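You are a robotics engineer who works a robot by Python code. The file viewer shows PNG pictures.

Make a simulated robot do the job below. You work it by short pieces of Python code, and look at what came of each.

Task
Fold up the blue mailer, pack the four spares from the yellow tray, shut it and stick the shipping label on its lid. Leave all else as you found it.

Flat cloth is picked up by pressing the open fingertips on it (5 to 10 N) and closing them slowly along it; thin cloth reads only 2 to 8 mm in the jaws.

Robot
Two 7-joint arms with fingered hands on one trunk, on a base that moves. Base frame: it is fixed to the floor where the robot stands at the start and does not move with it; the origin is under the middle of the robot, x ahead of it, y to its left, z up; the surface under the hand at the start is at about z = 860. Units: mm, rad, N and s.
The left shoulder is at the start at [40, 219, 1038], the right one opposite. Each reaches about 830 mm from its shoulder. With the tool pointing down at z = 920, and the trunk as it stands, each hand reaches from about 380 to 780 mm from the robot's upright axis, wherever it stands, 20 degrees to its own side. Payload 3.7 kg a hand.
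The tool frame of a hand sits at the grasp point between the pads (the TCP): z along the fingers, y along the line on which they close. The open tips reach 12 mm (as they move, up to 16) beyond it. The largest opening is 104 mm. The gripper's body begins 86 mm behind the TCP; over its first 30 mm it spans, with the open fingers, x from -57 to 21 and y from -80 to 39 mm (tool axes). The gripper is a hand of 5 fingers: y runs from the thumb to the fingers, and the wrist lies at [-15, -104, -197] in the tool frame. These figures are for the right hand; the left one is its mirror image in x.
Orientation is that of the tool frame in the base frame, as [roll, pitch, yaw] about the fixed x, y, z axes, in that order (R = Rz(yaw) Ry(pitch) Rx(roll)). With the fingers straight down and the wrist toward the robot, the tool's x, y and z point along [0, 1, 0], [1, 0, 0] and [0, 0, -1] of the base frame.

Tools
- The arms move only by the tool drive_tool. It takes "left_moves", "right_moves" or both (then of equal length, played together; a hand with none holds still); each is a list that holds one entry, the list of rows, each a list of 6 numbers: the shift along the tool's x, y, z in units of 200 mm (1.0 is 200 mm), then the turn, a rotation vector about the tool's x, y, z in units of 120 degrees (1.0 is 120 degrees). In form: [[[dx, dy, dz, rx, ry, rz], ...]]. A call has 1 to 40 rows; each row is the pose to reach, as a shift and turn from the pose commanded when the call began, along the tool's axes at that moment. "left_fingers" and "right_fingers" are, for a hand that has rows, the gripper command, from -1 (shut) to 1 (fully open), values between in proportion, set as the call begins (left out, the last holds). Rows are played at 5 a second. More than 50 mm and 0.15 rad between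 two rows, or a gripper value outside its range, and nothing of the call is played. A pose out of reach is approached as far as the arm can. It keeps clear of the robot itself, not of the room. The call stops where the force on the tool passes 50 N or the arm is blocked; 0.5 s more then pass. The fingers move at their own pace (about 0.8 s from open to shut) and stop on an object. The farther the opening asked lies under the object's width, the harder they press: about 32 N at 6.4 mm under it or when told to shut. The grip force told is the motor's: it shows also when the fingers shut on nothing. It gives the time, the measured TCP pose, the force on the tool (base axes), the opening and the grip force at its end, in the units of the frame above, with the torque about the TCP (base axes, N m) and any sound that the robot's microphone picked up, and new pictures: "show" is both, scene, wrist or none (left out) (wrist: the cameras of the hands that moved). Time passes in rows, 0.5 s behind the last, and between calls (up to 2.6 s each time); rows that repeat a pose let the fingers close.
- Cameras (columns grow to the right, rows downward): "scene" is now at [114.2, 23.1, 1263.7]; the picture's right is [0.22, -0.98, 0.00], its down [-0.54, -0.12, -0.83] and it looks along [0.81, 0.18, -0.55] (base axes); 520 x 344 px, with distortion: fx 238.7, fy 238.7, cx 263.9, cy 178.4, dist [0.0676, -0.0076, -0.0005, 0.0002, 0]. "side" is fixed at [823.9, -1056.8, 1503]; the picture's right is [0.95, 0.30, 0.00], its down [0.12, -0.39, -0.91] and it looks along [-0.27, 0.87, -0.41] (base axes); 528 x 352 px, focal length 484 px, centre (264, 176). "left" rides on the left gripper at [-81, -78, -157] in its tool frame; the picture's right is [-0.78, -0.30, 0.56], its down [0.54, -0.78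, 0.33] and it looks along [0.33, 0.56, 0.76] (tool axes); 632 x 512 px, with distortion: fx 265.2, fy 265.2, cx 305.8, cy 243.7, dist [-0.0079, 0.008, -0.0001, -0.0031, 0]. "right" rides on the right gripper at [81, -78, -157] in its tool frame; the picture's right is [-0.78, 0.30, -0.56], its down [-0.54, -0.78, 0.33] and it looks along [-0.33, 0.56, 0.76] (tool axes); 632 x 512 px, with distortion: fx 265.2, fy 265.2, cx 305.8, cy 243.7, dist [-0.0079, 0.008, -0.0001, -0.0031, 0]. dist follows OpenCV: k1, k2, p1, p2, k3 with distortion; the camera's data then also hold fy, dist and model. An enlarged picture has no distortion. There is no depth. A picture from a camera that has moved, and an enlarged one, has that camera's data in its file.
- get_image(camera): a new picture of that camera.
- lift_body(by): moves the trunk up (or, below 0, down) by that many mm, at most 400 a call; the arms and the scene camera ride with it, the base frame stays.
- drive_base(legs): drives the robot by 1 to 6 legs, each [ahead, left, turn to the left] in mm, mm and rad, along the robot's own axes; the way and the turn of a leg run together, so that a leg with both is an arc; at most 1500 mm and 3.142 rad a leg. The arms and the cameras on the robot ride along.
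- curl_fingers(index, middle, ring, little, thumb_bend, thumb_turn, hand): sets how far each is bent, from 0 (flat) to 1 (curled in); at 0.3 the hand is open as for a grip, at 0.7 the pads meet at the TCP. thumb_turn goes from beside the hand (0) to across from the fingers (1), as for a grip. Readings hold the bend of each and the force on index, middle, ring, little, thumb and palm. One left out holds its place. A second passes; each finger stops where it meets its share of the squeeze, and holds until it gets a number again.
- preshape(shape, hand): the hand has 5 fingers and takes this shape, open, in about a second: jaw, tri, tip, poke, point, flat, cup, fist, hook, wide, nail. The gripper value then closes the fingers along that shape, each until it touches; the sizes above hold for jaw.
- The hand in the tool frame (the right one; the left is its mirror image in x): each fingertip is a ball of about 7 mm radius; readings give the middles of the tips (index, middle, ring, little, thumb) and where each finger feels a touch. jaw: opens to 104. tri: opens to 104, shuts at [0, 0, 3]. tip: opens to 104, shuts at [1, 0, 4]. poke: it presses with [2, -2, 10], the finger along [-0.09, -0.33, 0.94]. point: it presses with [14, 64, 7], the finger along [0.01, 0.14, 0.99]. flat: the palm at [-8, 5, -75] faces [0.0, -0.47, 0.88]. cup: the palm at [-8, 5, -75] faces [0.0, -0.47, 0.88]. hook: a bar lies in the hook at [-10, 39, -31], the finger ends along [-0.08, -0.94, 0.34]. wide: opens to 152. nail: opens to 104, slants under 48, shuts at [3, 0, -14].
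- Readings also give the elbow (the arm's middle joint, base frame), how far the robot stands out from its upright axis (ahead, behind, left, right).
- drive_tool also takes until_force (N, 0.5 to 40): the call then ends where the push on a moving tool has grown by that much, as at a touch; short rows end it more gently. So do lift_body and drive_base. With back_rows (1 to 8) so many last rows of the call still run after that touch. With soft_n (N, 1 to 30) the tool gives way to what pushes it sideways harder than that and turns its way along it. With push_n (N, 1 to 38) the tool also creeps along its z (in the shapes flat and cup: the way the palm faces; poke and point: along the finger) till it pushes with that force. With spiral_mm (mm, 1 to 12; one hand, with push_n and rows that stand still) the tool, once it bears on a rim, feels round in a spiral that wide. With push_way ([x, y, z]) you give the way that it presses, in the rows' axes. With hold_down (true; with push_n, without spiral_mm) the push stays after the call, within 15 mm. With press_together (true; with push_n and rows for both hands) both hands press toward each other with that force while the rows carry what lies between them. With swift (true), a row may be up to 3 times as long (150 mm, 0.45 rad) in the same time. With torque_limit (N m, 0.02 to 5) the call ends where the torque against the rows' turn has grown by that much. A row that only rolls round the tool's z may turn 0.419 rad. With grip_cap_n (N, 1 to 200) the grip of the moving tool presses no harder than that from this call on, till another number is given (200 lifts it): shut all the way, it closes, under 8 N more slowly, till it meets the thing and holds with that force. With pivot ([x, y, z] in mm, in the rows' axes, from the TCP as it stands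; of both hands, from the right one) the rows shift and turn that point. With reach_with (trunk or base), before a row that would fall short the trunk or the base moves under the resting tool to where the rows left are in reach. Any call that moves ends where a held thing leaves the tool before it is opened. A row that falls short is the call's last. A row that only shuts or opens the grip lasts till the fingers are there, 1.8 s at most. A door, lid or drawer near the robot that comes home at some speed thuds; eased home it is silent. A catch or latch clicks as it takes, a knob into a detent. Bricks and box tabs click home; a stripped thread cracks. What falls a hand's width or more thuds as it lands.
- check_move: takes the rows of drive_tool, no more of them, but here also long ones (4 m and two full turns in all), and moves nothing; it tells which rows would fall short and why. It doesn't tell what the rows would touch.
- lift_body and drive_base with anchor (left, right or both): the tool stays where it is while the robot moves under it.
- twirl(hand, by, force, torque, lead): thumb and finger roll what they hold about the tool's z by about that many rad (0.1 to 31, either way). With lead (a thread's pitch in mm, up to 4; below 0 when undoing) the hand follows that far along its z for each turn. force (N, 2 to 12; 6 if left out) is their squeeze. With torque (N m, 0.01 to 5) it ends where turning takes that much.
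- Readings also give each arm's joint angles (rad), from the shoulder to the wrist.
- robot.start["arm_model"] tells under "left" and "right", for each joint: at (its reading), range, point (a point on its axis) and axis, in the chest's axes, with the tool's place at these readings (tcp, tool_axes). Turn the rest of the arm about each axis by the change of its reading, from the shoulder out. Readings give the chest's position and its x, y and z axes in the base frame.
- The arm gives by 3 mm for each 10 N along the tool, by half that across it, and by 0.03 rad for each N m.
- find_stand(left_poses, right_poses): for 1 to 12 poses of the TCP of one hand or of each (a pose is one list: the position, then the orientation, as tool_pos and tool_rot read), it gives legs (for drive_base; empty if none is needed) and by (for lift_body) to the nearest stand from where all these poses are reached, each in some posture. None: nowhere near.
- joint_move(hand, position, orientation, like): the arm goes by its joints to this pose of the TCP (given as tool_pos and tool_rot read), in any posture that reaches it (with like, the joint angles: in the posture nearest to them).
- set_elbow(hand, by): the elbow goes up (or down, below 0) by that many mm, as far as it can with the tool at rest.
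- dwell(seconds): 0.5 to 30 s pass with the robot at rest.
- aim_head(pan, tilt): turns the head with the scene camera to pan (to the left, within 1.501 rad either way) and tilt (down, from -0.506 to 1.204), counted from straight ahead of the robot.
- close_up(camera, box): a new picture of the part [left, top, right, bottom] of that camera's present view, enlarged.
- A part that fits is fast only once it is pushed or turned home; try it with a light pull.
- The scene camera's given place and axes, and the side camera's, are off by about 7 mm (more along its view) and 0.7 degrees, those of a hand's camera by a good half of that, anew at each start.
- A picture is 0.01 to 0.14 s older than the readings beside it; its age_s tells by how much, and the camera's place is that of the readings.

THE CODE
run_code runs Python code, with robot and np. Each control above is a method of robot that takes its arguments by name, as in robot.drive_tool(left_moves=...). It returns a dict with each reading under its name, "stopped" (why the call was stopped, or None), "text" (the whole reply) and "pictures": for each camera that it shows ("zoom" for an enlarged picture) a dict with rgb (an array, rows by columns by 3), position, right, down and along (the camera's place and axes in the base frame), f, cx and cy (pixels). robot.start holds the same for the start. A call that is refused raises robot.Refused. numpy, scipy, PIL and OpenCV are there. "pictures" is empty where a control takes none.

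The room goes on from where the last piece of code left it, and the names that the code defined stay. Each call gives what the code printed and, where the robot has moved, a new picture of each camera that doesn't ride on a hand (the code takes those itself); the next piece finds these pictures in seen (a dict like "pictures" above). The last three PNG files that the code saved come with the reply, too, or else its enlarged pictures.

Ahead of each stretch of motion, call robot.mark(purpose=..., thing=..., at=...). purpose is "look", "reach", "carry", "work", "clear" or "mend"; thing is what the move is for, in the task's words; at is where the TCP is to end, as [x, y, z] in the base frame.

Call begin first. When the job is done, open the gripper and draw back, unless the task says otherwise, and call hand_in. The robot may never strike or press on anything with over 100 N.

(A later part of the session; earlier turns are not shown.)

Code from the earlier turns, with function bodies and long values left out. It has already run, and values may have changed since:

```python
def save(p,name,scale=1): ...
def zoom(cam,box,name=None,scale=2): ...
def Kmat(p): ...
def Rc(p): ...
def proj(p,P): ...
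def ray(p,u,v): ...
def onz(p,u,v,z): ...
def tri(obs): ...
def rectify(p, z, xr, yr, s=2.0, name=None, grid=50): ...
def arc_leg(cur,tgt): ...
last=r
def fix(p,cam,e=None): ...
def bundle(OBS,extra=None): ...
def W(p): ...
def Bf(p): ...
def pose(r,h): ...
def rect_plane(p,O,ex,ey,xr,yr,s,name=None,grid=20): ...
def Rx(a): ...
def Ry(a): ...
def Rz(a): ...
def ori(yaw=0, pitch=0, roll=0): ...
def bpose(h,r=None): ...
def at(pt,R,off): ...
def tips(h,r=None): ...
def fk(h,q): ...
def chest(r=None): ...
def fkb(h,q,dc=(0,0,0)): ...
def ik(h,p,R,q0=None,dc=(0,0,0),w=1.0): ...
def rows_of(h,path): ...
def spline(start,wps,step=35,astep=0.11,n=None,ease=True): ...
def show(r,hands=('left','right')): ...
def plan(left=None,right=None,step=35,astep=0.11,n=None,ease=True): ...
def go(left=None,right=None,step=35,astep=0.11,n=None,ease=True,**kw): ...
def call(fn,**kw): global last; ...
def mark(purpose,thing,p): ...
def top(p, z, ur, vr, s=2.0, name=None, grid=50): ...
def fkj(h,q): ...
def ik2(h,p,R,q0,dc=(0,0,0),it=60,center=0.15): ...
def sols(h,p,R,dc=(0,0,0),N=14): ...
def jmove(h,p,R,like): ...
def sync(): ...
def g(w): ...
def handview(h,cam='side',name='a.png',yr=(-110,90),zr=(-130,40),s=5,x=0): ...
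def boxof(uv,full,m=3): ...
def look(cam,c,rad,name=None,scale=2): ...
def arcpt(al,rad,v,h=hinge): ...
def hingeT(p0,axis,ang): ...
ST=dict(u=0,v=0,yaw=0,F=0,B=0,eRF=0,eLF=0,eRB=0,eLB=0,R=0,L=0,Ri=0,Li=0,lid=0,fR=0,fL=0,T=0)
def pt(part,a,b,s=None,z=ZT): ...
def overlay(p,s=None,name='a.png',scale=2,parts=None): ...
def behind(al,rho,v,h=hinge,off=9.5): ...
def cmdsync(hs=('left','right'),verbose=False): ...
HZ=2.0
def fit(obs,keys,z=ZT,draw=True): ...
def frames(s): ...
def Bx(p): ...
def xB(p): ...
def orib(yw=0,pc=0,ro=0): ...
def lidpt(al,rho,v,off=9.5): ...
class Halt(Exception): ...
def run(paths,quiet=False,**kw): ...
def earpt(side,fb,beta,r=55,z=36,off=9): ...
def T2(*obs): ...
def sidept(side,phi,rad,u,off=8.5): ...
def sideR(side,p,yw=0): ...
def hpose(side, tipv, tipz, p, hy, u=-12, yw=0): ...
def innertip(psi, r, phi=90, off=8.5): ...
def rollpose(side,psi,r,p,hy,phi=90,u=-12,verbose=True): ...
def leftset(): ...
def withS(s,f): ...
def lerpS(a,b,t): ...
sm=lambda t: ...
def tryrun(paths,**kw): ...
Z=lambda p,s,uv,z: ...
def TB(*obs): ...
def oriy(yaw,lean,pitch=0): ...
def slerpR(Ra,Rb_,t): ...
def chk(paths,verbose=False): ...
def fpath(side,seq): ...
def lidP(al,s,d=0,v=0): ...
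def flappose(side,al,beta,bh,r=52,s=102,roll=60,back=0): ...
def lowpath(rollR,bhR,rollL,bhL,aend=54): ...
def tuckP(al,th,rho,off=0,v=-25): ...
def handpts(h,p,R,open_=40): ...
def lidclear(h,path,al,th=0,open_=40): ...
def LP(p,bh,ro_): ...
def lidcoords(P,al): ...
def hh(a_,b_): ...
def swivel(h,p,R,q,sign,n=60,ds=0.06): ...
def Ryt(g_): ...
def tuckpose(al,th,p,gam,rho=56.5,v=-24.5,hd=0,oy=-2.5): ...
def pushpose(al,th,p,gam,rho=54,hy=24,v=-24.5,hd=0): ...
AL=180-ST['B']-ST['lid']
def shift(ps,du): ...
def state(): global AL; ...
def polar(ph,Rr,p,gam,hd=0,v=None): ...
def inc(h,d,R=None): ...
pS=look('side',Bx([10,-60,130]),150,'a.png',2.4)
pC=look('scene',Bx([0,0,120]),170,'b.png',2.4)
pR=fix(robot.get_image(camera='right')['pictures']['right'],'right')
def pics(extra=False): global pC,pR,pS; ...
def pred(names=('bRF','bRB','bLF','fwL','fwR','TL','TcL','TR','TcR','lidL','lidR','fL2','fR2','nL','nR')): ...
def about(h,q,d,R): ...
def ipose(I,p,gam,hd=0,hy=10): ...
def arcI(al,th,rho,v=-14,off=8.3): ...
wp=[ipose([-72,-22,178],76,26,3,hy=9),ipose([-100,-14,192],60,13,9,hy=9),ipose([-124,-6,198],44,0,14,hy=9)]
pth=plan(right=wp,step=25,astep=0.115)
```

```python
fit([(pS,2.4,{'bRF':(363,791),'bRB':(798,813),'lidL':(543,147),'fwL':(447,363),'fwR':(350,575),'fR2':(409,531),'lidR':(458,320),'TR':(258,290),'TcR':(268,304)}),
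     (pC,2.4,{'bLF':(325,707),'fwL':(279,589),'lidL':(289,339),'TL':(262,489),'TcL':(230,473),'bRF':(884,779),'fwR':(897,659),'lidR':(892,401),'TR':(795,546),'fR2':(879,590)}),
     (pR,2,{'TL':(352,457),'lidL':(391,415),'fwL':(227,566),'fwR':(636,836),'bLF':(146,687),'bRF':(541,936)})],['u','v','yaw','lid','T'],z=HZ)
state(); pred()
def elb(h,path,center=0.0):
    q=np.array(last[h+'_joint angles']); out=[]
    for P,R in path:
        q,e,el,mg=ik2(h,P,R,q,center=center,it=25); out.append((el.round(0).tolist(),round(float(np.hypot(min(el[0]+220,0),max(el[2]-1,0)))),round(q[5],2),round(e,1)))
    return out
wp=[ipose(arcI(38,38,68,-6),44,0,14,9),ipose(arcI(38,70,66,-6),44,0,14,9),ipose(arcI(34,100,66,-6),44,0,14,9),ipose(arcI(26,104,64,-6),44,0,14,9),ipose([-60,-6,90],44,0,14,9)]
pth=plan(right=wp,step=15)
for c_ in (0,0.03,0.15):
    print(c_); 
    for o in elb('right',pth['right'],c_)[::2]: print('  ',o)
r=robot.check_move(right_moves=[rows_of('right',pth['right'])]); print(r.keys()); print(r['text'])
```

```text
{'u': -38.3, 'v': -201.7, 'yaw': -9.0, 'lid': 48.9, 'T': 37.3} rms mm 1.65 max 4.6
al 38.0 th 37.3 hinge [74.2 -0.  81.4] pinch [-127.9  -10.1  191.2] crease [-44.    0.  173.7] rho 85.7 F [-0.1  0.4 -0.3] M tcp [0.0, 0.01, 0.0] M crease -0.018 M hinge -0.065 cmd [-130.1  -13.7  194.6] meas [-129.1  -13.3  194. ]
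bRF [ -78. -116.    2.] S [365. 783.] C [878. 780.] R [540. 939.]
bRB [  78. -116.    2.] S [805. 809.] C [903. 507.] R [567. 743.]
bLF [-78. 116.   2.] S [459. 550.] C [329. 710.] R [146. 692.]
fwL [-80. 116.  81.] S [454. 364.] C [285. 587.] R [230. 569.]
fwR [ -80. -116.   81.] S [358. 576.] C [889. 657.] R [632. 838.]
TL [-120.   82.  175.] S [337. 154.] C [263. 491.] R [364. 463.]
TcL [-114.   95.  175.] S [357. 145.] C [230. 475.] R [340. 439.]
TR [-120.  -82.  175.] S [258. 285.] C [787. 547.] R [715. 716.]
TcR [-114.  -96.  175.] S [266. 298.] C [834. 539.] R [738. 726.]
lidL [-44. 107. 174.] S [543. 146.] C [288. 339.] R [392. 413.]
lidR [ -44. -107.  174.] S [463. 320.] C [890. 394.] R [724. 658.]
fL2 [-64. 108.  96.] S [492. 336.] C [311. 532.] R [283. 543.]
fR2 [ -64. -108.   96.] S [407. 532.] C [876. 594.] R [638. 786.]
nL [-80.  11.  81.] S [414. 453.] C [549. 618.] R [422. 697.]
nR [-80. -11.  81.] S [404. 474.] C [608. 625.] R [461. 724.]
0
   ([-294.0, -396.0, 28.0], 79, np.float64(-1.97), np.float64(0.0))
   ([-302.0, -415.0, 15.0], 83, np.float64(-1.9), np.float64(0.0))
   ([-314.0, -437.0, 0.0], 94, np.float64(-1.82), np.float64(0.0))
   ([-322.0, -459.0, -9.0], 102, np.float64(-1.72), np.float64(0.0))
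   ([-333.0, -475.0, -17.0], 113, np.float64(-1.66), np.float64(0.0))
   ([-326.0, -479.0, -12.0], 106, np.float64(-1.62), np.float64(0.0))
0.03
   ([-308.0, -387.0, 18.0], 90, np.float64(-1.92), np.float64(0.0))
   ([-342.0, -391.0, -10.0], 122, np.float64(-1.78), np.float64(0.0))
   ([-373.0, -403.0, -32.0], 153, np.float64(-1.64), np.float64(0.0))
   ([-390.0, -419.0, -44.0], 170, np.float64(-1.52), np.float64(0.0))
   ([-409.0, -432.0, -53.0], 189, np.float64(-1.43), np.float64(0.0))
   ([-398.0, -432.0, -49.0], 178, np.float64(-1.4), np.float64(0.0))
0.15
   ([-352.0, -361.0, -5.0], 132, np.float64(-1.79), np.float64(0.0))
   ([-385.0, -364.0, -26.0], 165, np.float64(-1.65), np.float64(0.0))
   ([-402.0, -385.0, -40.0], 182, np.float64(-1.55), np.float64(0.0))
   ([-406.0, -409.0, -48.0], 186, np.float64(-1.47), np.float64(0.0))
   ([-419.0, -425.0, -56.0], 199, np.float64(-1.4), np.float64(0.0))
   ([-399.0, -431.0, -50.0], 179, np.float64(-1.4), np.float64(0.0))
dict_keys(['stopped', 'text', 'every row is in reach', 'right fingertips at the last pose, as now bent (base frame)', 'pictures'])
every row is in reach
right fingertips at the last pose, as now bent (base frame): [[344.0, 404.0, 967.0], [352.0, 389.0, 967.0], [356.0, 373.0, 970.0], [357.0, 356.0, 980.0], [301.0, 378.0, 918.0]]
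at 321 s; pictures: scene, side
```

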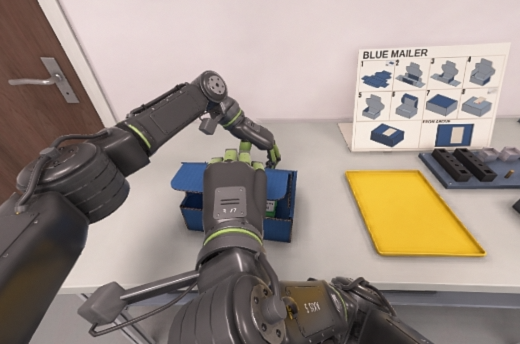

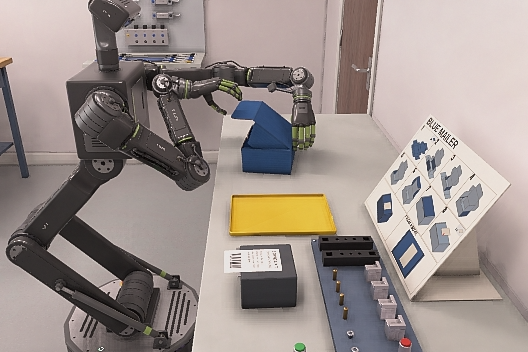

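```python
def mpose(M,p=44,hd=14,gam=0,hy=9):
    R=orib(hd,p)@Ryt(gam); return (Bx(M)-R@np.array([-11,hy,4]),R)
def arcM(al,th,v=-22,off=8.0,r0=68): return tuckP(al,th,r0-0.122*(th-al),off,v)
wp=[mpose([-117,-22,193]),mpose(arcM(38,39)),mpose(arcM(38,50)),mpose(arcM(38,62)),mpose(arcM(37.5,76))]
print([xB(w[0]).round(0) for w in wp],[arcM(38,t).round(0) for t in (39,50,62,76)])
pth=plan(right=wp,n=10)
mark('work','tuck of the blue mailer',wp[-1][0])
if chk(pth):
    r=tryrun(pth,right_fingers=g(4))
pics(); state(); print(last['right_joint angles'],Bf(np.array(last['right_elbow'])))
print([xB(t).round(1) for t in tips('right')])
```

```text
[array([-129.,  -14.,  190.]), array([-122.,  -14.,  177.]), array([-121.,  -14.,  164.]), array([-117.,  -14.,  151.]), array([-109.,  -14.,  136.])] [array([-110.,  -22.,  181.]), array([-109.,  -22.,  168.]), array([-105.,  -22.,  155.]), array([-97., -22., 141.])]
reach ok (10 rows)
t 323.7 stopped: None
right tcp [-148.5 -196.3  137. ] F [-3.8  1.   2.1] w 9.2 ff [0.1, 1.3, 3.4, 0.0, 3.2, 0.0] idx [-142.9 -191.3  138. ] thb [-154.  -195.8  127.9]
  > left_touch: [[-13.3, 31.2, -14.4], -, -, -, [-6.6, -32.0, -17.1]]
  > right_touch: [-, [-14.9, 9.8, 11.2], [-30.8, 6.4, 7.7], -, [-4.3, -10.3, 10.1]]
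  > right joints allow a turn about the tool's z of: [0.524, -5.236]
al 38.0 th 37.3 hinge [74.2 -0.  81.4] pinch [-110.1   -9.2  133. ] crease [-44.    0.  173.7] rho 77.6 F [-3.9  0.4  2.1] M tcp [-0.08, -0.05, -0.05] M crease 0.235 M hinge 0.124 cmd [-109.2  -13.6  136.3] meas [-109.6  -11.9  137. ]
[0.756, -0.014, -1.232, 2.293, -0.623, -1.878, 0.855] [-296.4 -446.5   21.4]
[array([-104.9,   -6.1,  138. ]), array([-95.7, -19.3, 144.2]), array([-97.2, -37.9, 144.2]), array([-100.9,  -52.8,  152.3]), array([-115.2,  -12.3,  127.9])]
at 324 s; pictures: scene, side, a.png, b.png, c.png
```

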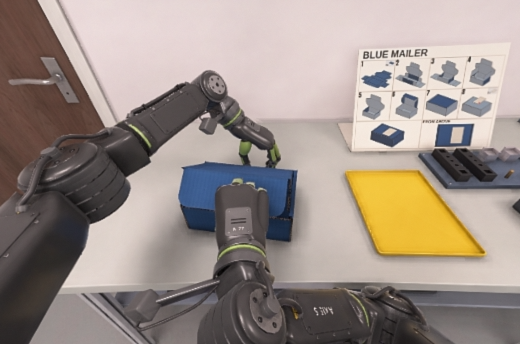

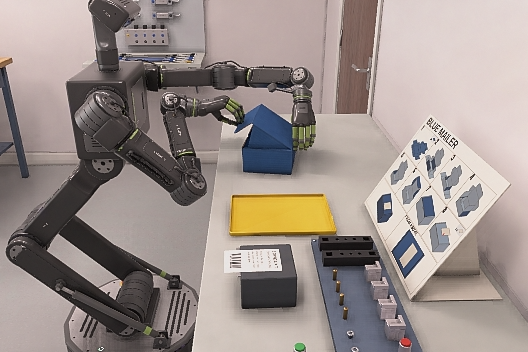

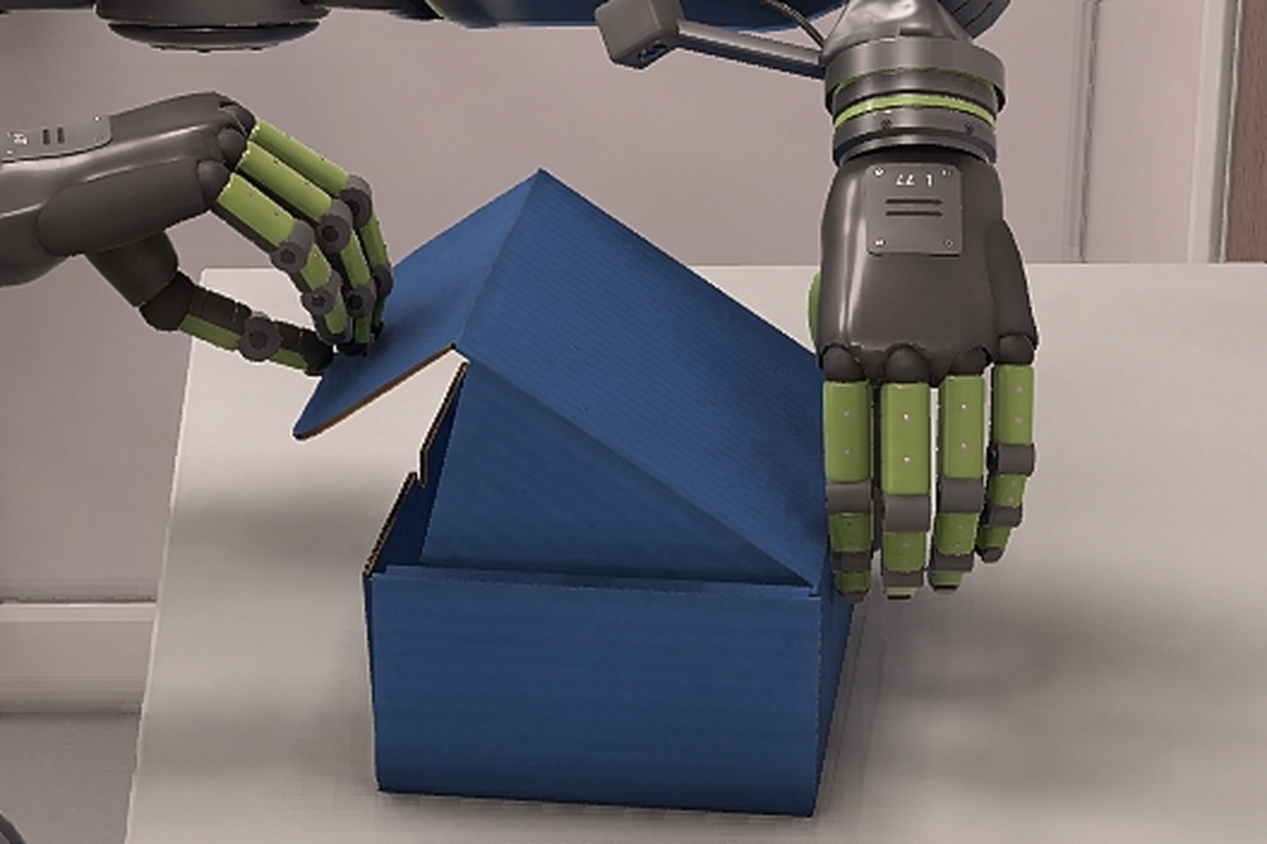

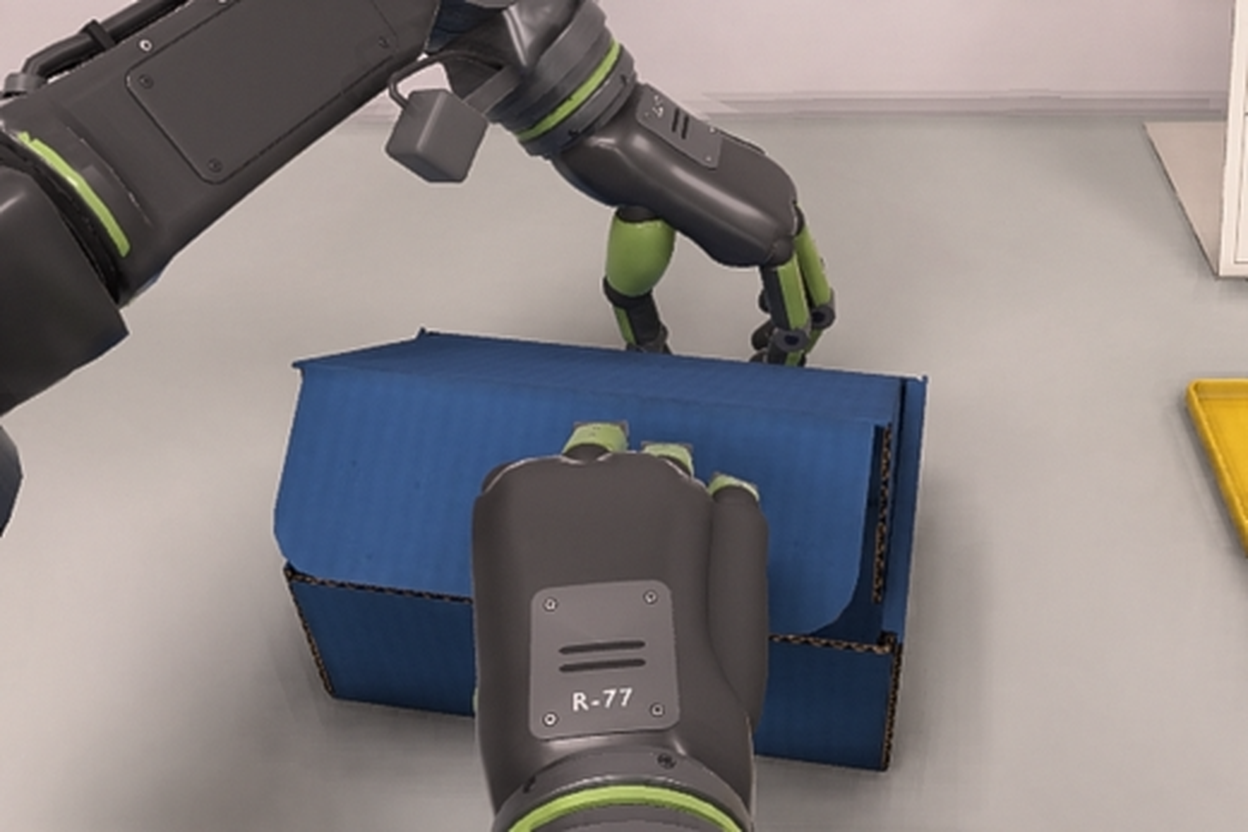

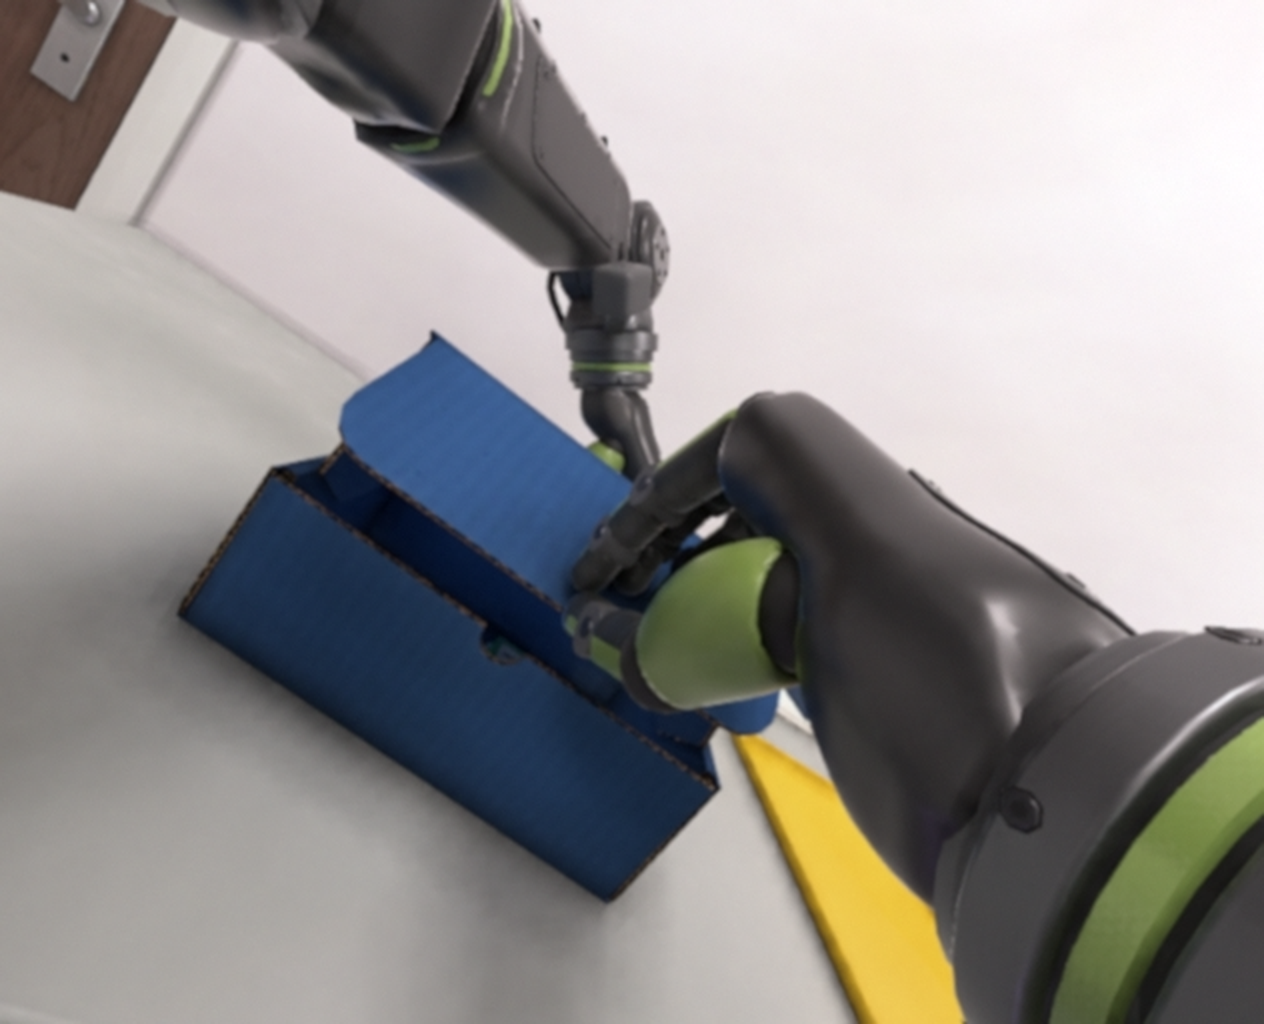

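```python
fit([(pS,2.4,{'bRF':(378,788),'bRB':(813,815),'lidL':(542,170),'fwL':(462,363),'fwR':(366,575),'lidR':(455,347),'TR':(294,433),'TcR':(304,435)}),
     (pC,2.4,{'bLF':(330,694),'fwL':(285,575),'lidL':(295,364),'bRF':(884,768),'fwR':(898,649),'lidR':(891,424),'bwL':(421,332)}),
     (pR,2,{'TL':(347,452),'lidL':(434,334),'fwL':(272,470),'fwR':(718,788),'bLF':(179,613),'bRF':(609,901),'TR':(750,733)})],['u','v','yaw','lid','T'],z=HZ)
state(); pred()
c=xB(pt('lid',308,0,z=HZ)); a=np.radians(AL-ST['T']); dv=np.array([-np.cos(a),0,np.sin(a)]); nv=np.array([np.sin(a),0,np.cos(a)])
def fing():
    c=xB(pt('lid',308,0,z=HZ)); a=np.radians(180-ST['B']-ST['lid']-ST['T']); dv=np.array([-np.cos(a),0,np.sin(a)]); nv=np.array([np.sin(a),0,np.cos(a)])
    print('tip',(c+76*dv).round(1))
    for n_,t in zip('imrlt',tips('right')): t=xB(t); print(n_,t.round(1),'rho',round((t-c)@dv,1),'off',round((t-c)@nv,1))
fing(); print(last['right_fingertips'])
```

```text
{'u': -36.8, 'v': -202.3, 'yaw': -9.2, 'lid': 53.4, 'T': 68.2} rms mm 1.97 max 7.5
al 33.5 th 68.2 hinge [74.2  0.  81.4] pinch [-111.6   -9.2  133. ] crease [-50.9  -0.  164.2] rho 68.3 F [-3.9  0.4  2.1] M tcp [-0.08, -0.05, -0.05] M crease 0.186 M hinge 0.127 cmd [-110.7  -13.6  136.3] meas [-111.2  -11.9  137. ]
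bRF [ -79. -116.    2.] S [378. 784.] C [880. 772.] R [608. 901.]
bRB [  78. -116.    2.] S [817. 809.] C [905. 502.] R [614. 708.]
bLF [-78. 116.   2.] S [473. 550.] C [336. 701.] R [179. 614.]
fwL [-80. 116.  81.] S [468. 365.] C [293. 579.] R [275. 471.]
fwR [ -80. -115.   81.] S [371. 577.] C [891. 650.] R [716. 787.]
TL [-113.   82.  121.] S [370. 290.] C [318. 583.] R [359. 453.]
TcL [-109.   95.  124.] S [387. 272.] C [284. 563.] R [337. 420.]
TR [-113.  -82.  121.] S [292. 432.] C [790. 639.] R [732. 727.]
TcR [-109.  -95.  124.] S [298. 437.] C [833. 627.] R [762. 734.]
lidL [-51. 107. 164.] S [539. 170.] C [294. 366.] R [435. 325.]
lidR [ -51. -107.  164.] S [456. 346.] C [889. 423.] R [804. 611.]
fL2 [-65. 108.  85.] S [505. 363.] C [324. 545.] R [317. 469.]
fR2 [ -65. -108.   85.] S [418. 561.] C [876. 608.] R [704. 749.]
nL [-80.  11.  81.] S [427. 454.] C [554. 610.] R [485. 621.]
nR [-80. -11.  81.] S [418. 474.] C [613. 617.] R [529. 652.]
tip [-113.4   -0.   120.9]
i [-106.5   -6.1  138. ] rho 60.6 off 10.1
m [-97.2 -19.3 144.2] rho 49.4 off 10.0
r [-98.6 -37.9 144.2] rho 50.6 off 10.8
l [-102.3  -52.8  152.3] rho 49.0 off 19.5
t [-116.7  -12.4  127.9] rho 74.8 off 7.7
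[[4.5, 5.0, 3.5], [-10.6, 13.4, 3.1], [-28.3, 9.1, -1.0], [-41.9, 9.6, -11.8], [1.0, -10.3, 2.6]]
at 324 s; pictures: none, as the robot has not moved
```

```python
wp=[inc('right',[10.3,0,-13.3]),inc('right',[20.5,0,-19.8])]
pth=plan(right=wp,n=5)
print(elb('right',pth['right']))
mark('work','tuck of the blue mailer',wp[-1][0])
if chk(pth):
    r=tryrun(pth)
pics(); print(last['right_joint angles'],Bf(np.array(last['right_elbow'])))
print([xB(t).round(1) for t in tips('right')])
```

```text
[([-295.0, -451.0, 16.0], 76, np.float64(-1.87), np.float64(0.0)), ([-296.0, -455.0, 14.0], 77, np.float64(-1.85), np.float64(0.0)), ([-297.0, -460.0, 12.0], 78, np.float64(-1.83), np.float64(0.0)), ([-298.0, -464.0, 12.0], 79, np.float64(-1.8), np.float64(0.0)), ([-298.0, -467.0, 11.0], 79, np.float64(-1.79), np.float64(0.0))]
reach ok (5 rows)
t 324.8 stopped: stopped in row 4 (right hand): the held thing left the tool; the commanded pose is now the measured one
right tcp [-144.6 -198.9  130.3] F [-2.3 -0.3  1.8] w 6.6 ff [0.0, 1.7, 1.5, 0.0, 0.0, 0.0] idx [-138.9 -193.1  132.6] thb [-146.4 -198.1  128.1]
  > left_touch: [[-15.0, 31.1, -13.8], -, -, -, [-8.4, -32.0, -16.9]]
  > right_touch: [-, [-14.6, 5.3, 8.7], [-31.3, 4.5, 6.7], -, -]
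  > right joints allow a turn about the tool's z of: [0.524, -5.236]
  > stopped in row 4 (right hand): the held thing left the tool; the commanded pose is now the measured one
HALT stopped in row 4 (right hand): the held thing left the tool; the commanded pose is now the measured one
[0.74, 0.002, -1.23, 2.283, -0.627, -1.852, 0.869] [-298.2 -454.1   12.8]
[array([-102.2,   -7.3,  132.6]), array([-97.9, -22.8, 135. ]), array([-95. , -38.5, 136.2]), array([-97.6, -54.4, 146.3]), array([-108.9,  -13.4,  128.1])]
at 325 s; pictures: scene, side, a.png, b.png, c.png
```

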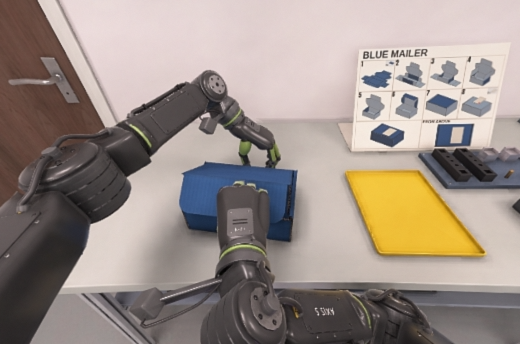

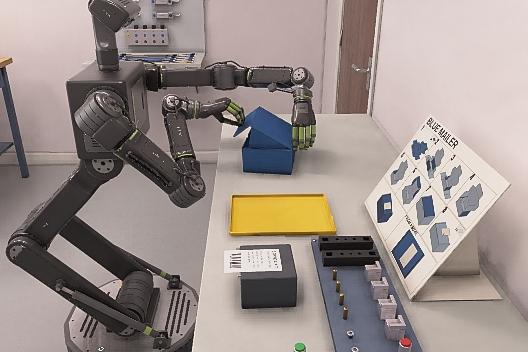

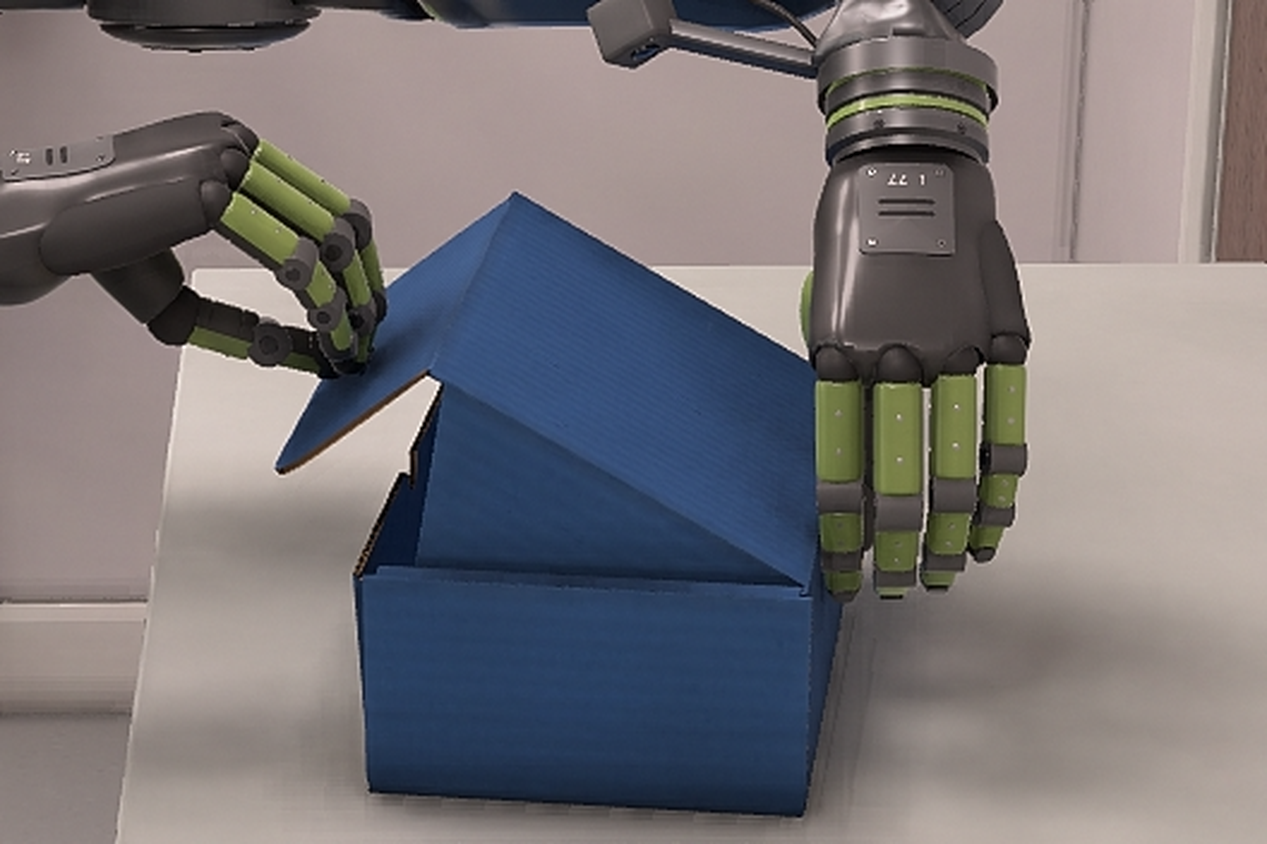

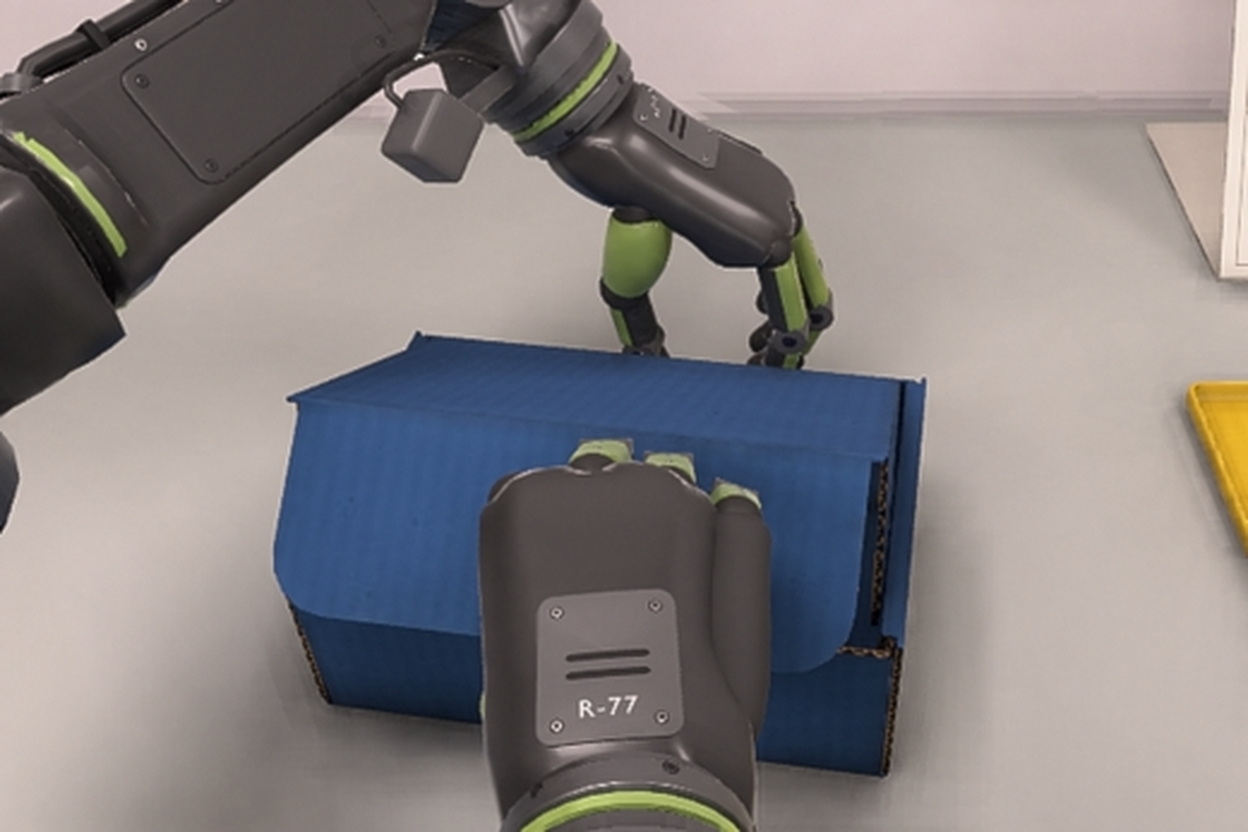

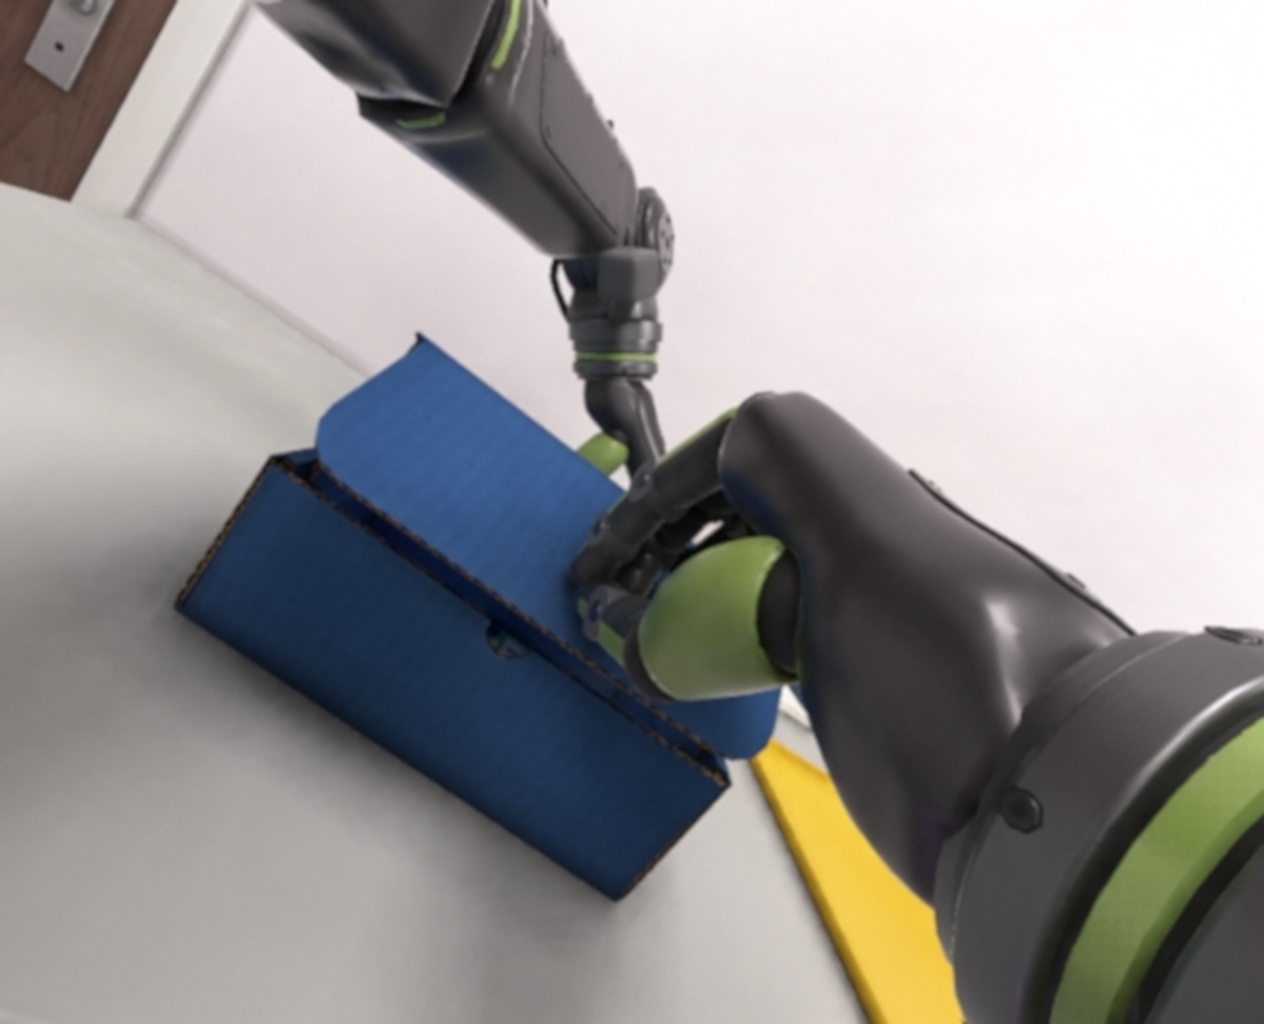

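```python
fit([(pS,2.4,{'bRF':(369,790),'bRB':(804,815),'lidL':(515,193),'fwR':(355,576),'lidR':(429,373),'TR':(276,468),'TcR':(286,470)}),
     (pC,2.4,{'bLF':(329,700),'lidL':(289,399),'bRF':(884,774),'fwR':(898,653),'lidR':(886,461),'bwL':(417,336)}),
     (pR,2,{'TL':(329,472),'lidL':(418,335),'fwL':(270,458),'fwR':(730,784),'bLF':(175,606),'bRF':(619,900),'TR':(752,757)})],['u','v','yaw','lid','T'],z=HZ)
state(); fing(); print(last['right_fingertips'])
def gpose(al,th,p,v=-22,hd=14,offm=9.0,hy=13,slack=0):
    # thumb ball against the tuck's edge, middle tip on its face
    R=orib(hd,p); a=np.radians(al-th); dv=np.array([-np.cos(a),0,np.sin(a)]); nv=np.array([np.sin(a),0,np.cos(a)])
    rel=Rz(-ST['yaw'])@R@np.array([11,-(2*hy+1),-1]); offt=offm+rel@nv
    dr=np.sqrt(max(0,49-max(0,abs(offt)-1.5)**2)); rho=76+dr-rel@dv+slack
    return mpose(tuckP(al,th,rho,offm,v),p,hd,0,hy),round(rho,1),round(offt,1)
seq=[(28,41,47),(32,57,56),(36,76,64),(36,90,64)]
for s in seq: print(s,gpose(*s)[1:],xB(gpose(*s)[0][0]).round(0))
wp=[mpose([-112,-22,163],45,14,0,13),mpose([-127,-22,156],47,14,0,13)]+[gpose(*s)[0] for s in seq]+[mpose(tuckP(33,106,50,9,-22),62,14,0,13),mpose(tuckP(23,103,50,9,-22),56,14,0,13)]
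pth=plan(right=wp,step=12); chk(pth)
for o in elb('right',pth['right'])[::2]: print(o)
```

```text
{'u': -36.7, 'v': -202.9, 'yaw': -9.2, 'lid': 57.8, 'T': 66.8} rms mm 2.27 max 12.2
al 29.1 th 66.8 hinge [74.2  0.  81.4] pinch [-105.8   -9.8  130.3] crease [-56.9  -0.  154.3] rho 54.5 F [-2.3 -0.7  1.8] M tcp [-0.05, -0.04, -0.06] M crease 0.103 M hinge 0.174 cmd [-107.1  -13.3  130.3] meas [-107.1  -13.3  130.3]
tip [-117.    -0.   107.9]
i [-102.4   -6.7  132.6] rho 49.4 off 10.6
m [-98.1 -22.2 135. ] rho 44.4 off 9.9
r [-95.2 -38.  136.2] rho 41.4 off 9.1
l [-97.8 -53.8 146.3] rho 37.3 off 18.7
t [-109.1  -12.8  128.1] rho 57.4 off 11.2
[[5.2, 6.0, 2.7], [-10.9, 8.0, 1.3], [-26.9, 8.0, -0.3], [-41.7, 10.5, -11.9], [0.9, -2.8, 0.3]]
(28, 41, 47) (np.float64(57.2), np.float64(-4.8)) [-128.  -14.  141.]
(32, 57, 56) (np.float64(57.2), np.float64(-3.1)) [-120.  -14.  136.]
(36, 76, 64) (np.float64(56.2), np.float64(0.4)) [-106.  -14.  131.]
(36, 90, 64) (np.float64(52.0), np.float64(7.1)) [-95. -14. 123.]
reach ok (14 rows)
([-292.0, -445.0, 19.0], 74, np.float64(-1.89), np.float64(0.0))
([-288.0, -431.0, 25.0], 72, np.float64(-1.95), np.float64(0.0))
([-294.0, -431.0, 19.0], 76, np.float64(-1.97), np.float64(0.0))
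([-296.0, -464.0, 14.0], 77, np.float64(-1.83), np.float64(0.0))
([-297.0, -500.0, 14.0], 78, np.float64(-1.67), np.float64(0.0))
([-299.0, -510.0, 14.0], 80, np.float64(-1.63), np.float64(0.0))
([-304.0, -509.0, 9.0], 85, np.float64(-1.65), np.float64(0.0))
at 325 s; pictures: scene, side
```

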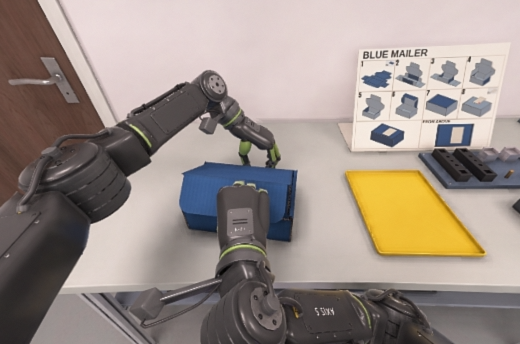

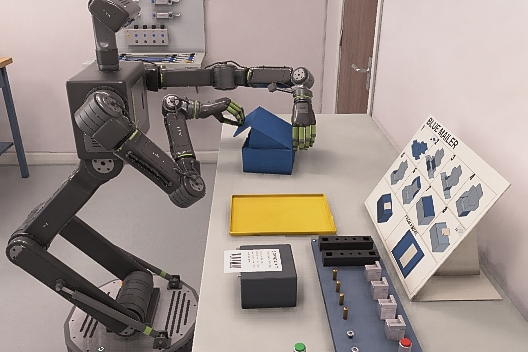

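```python
wp=[mpose([-110,-22,155],45,14,0,13),mpose([-126,-22,151],49,14,0,13)]
pth=plan(right=wp,n=4)
mark('mend','tuck of the blue mailer',wp[-1][0])
if chk(pth):
    r=tryrun(pth,right_fingers=g(12))
pics(); print(last['right_joint angles'],Bf(np.array(last['right_elbow'])))
print([xB(t).round(1) for t in tips('right')]); print(last['right_fingertips'])
```

```text
reach ok (4 rows)
t 326.9 stopped: None
right tcp [-175.6 -193.9  143. ] F [-0.1  0.4  0.8] w 11.2 ff [0.1, 1.0, 0.1, 0.0, 0.0, 0.0] idx [-164.3 -186.9  150.6] thb [-182.  -195.1  130. ]
  > left_touch: [-, -, -, -, [-9.1, -33.1, -17.1]]
  > right_touch: [-, [-14.9, 11.2, 11.6], -, -, -]
  > right joints allow a turn about the tool's z of: [0.349, -4.887]
[0.782, -0.024, -1.363, 2.334, -0.745, -1.944, 0.887] [-290.4 -447.3   22.6]
[array([-128.5,   -4.7,  150.6]), array([-124.6,  -21.4,  150. ]), array([-123.4,  -37.3,  154.2]), array([-127.6,  -53.5,  163.2]), array([-144.7,  -15.6,  130. ])]
[[6.0, 13.5, 4.0], [-11.2, 12.9, 4.3], [-26.9, 14.3, -0.4], [-41.7, 15.8, -12.3], [-0.6, -14.1, 3.6]]
at 327 s; pictures: scene, side, a.png, b.png, c.png
```

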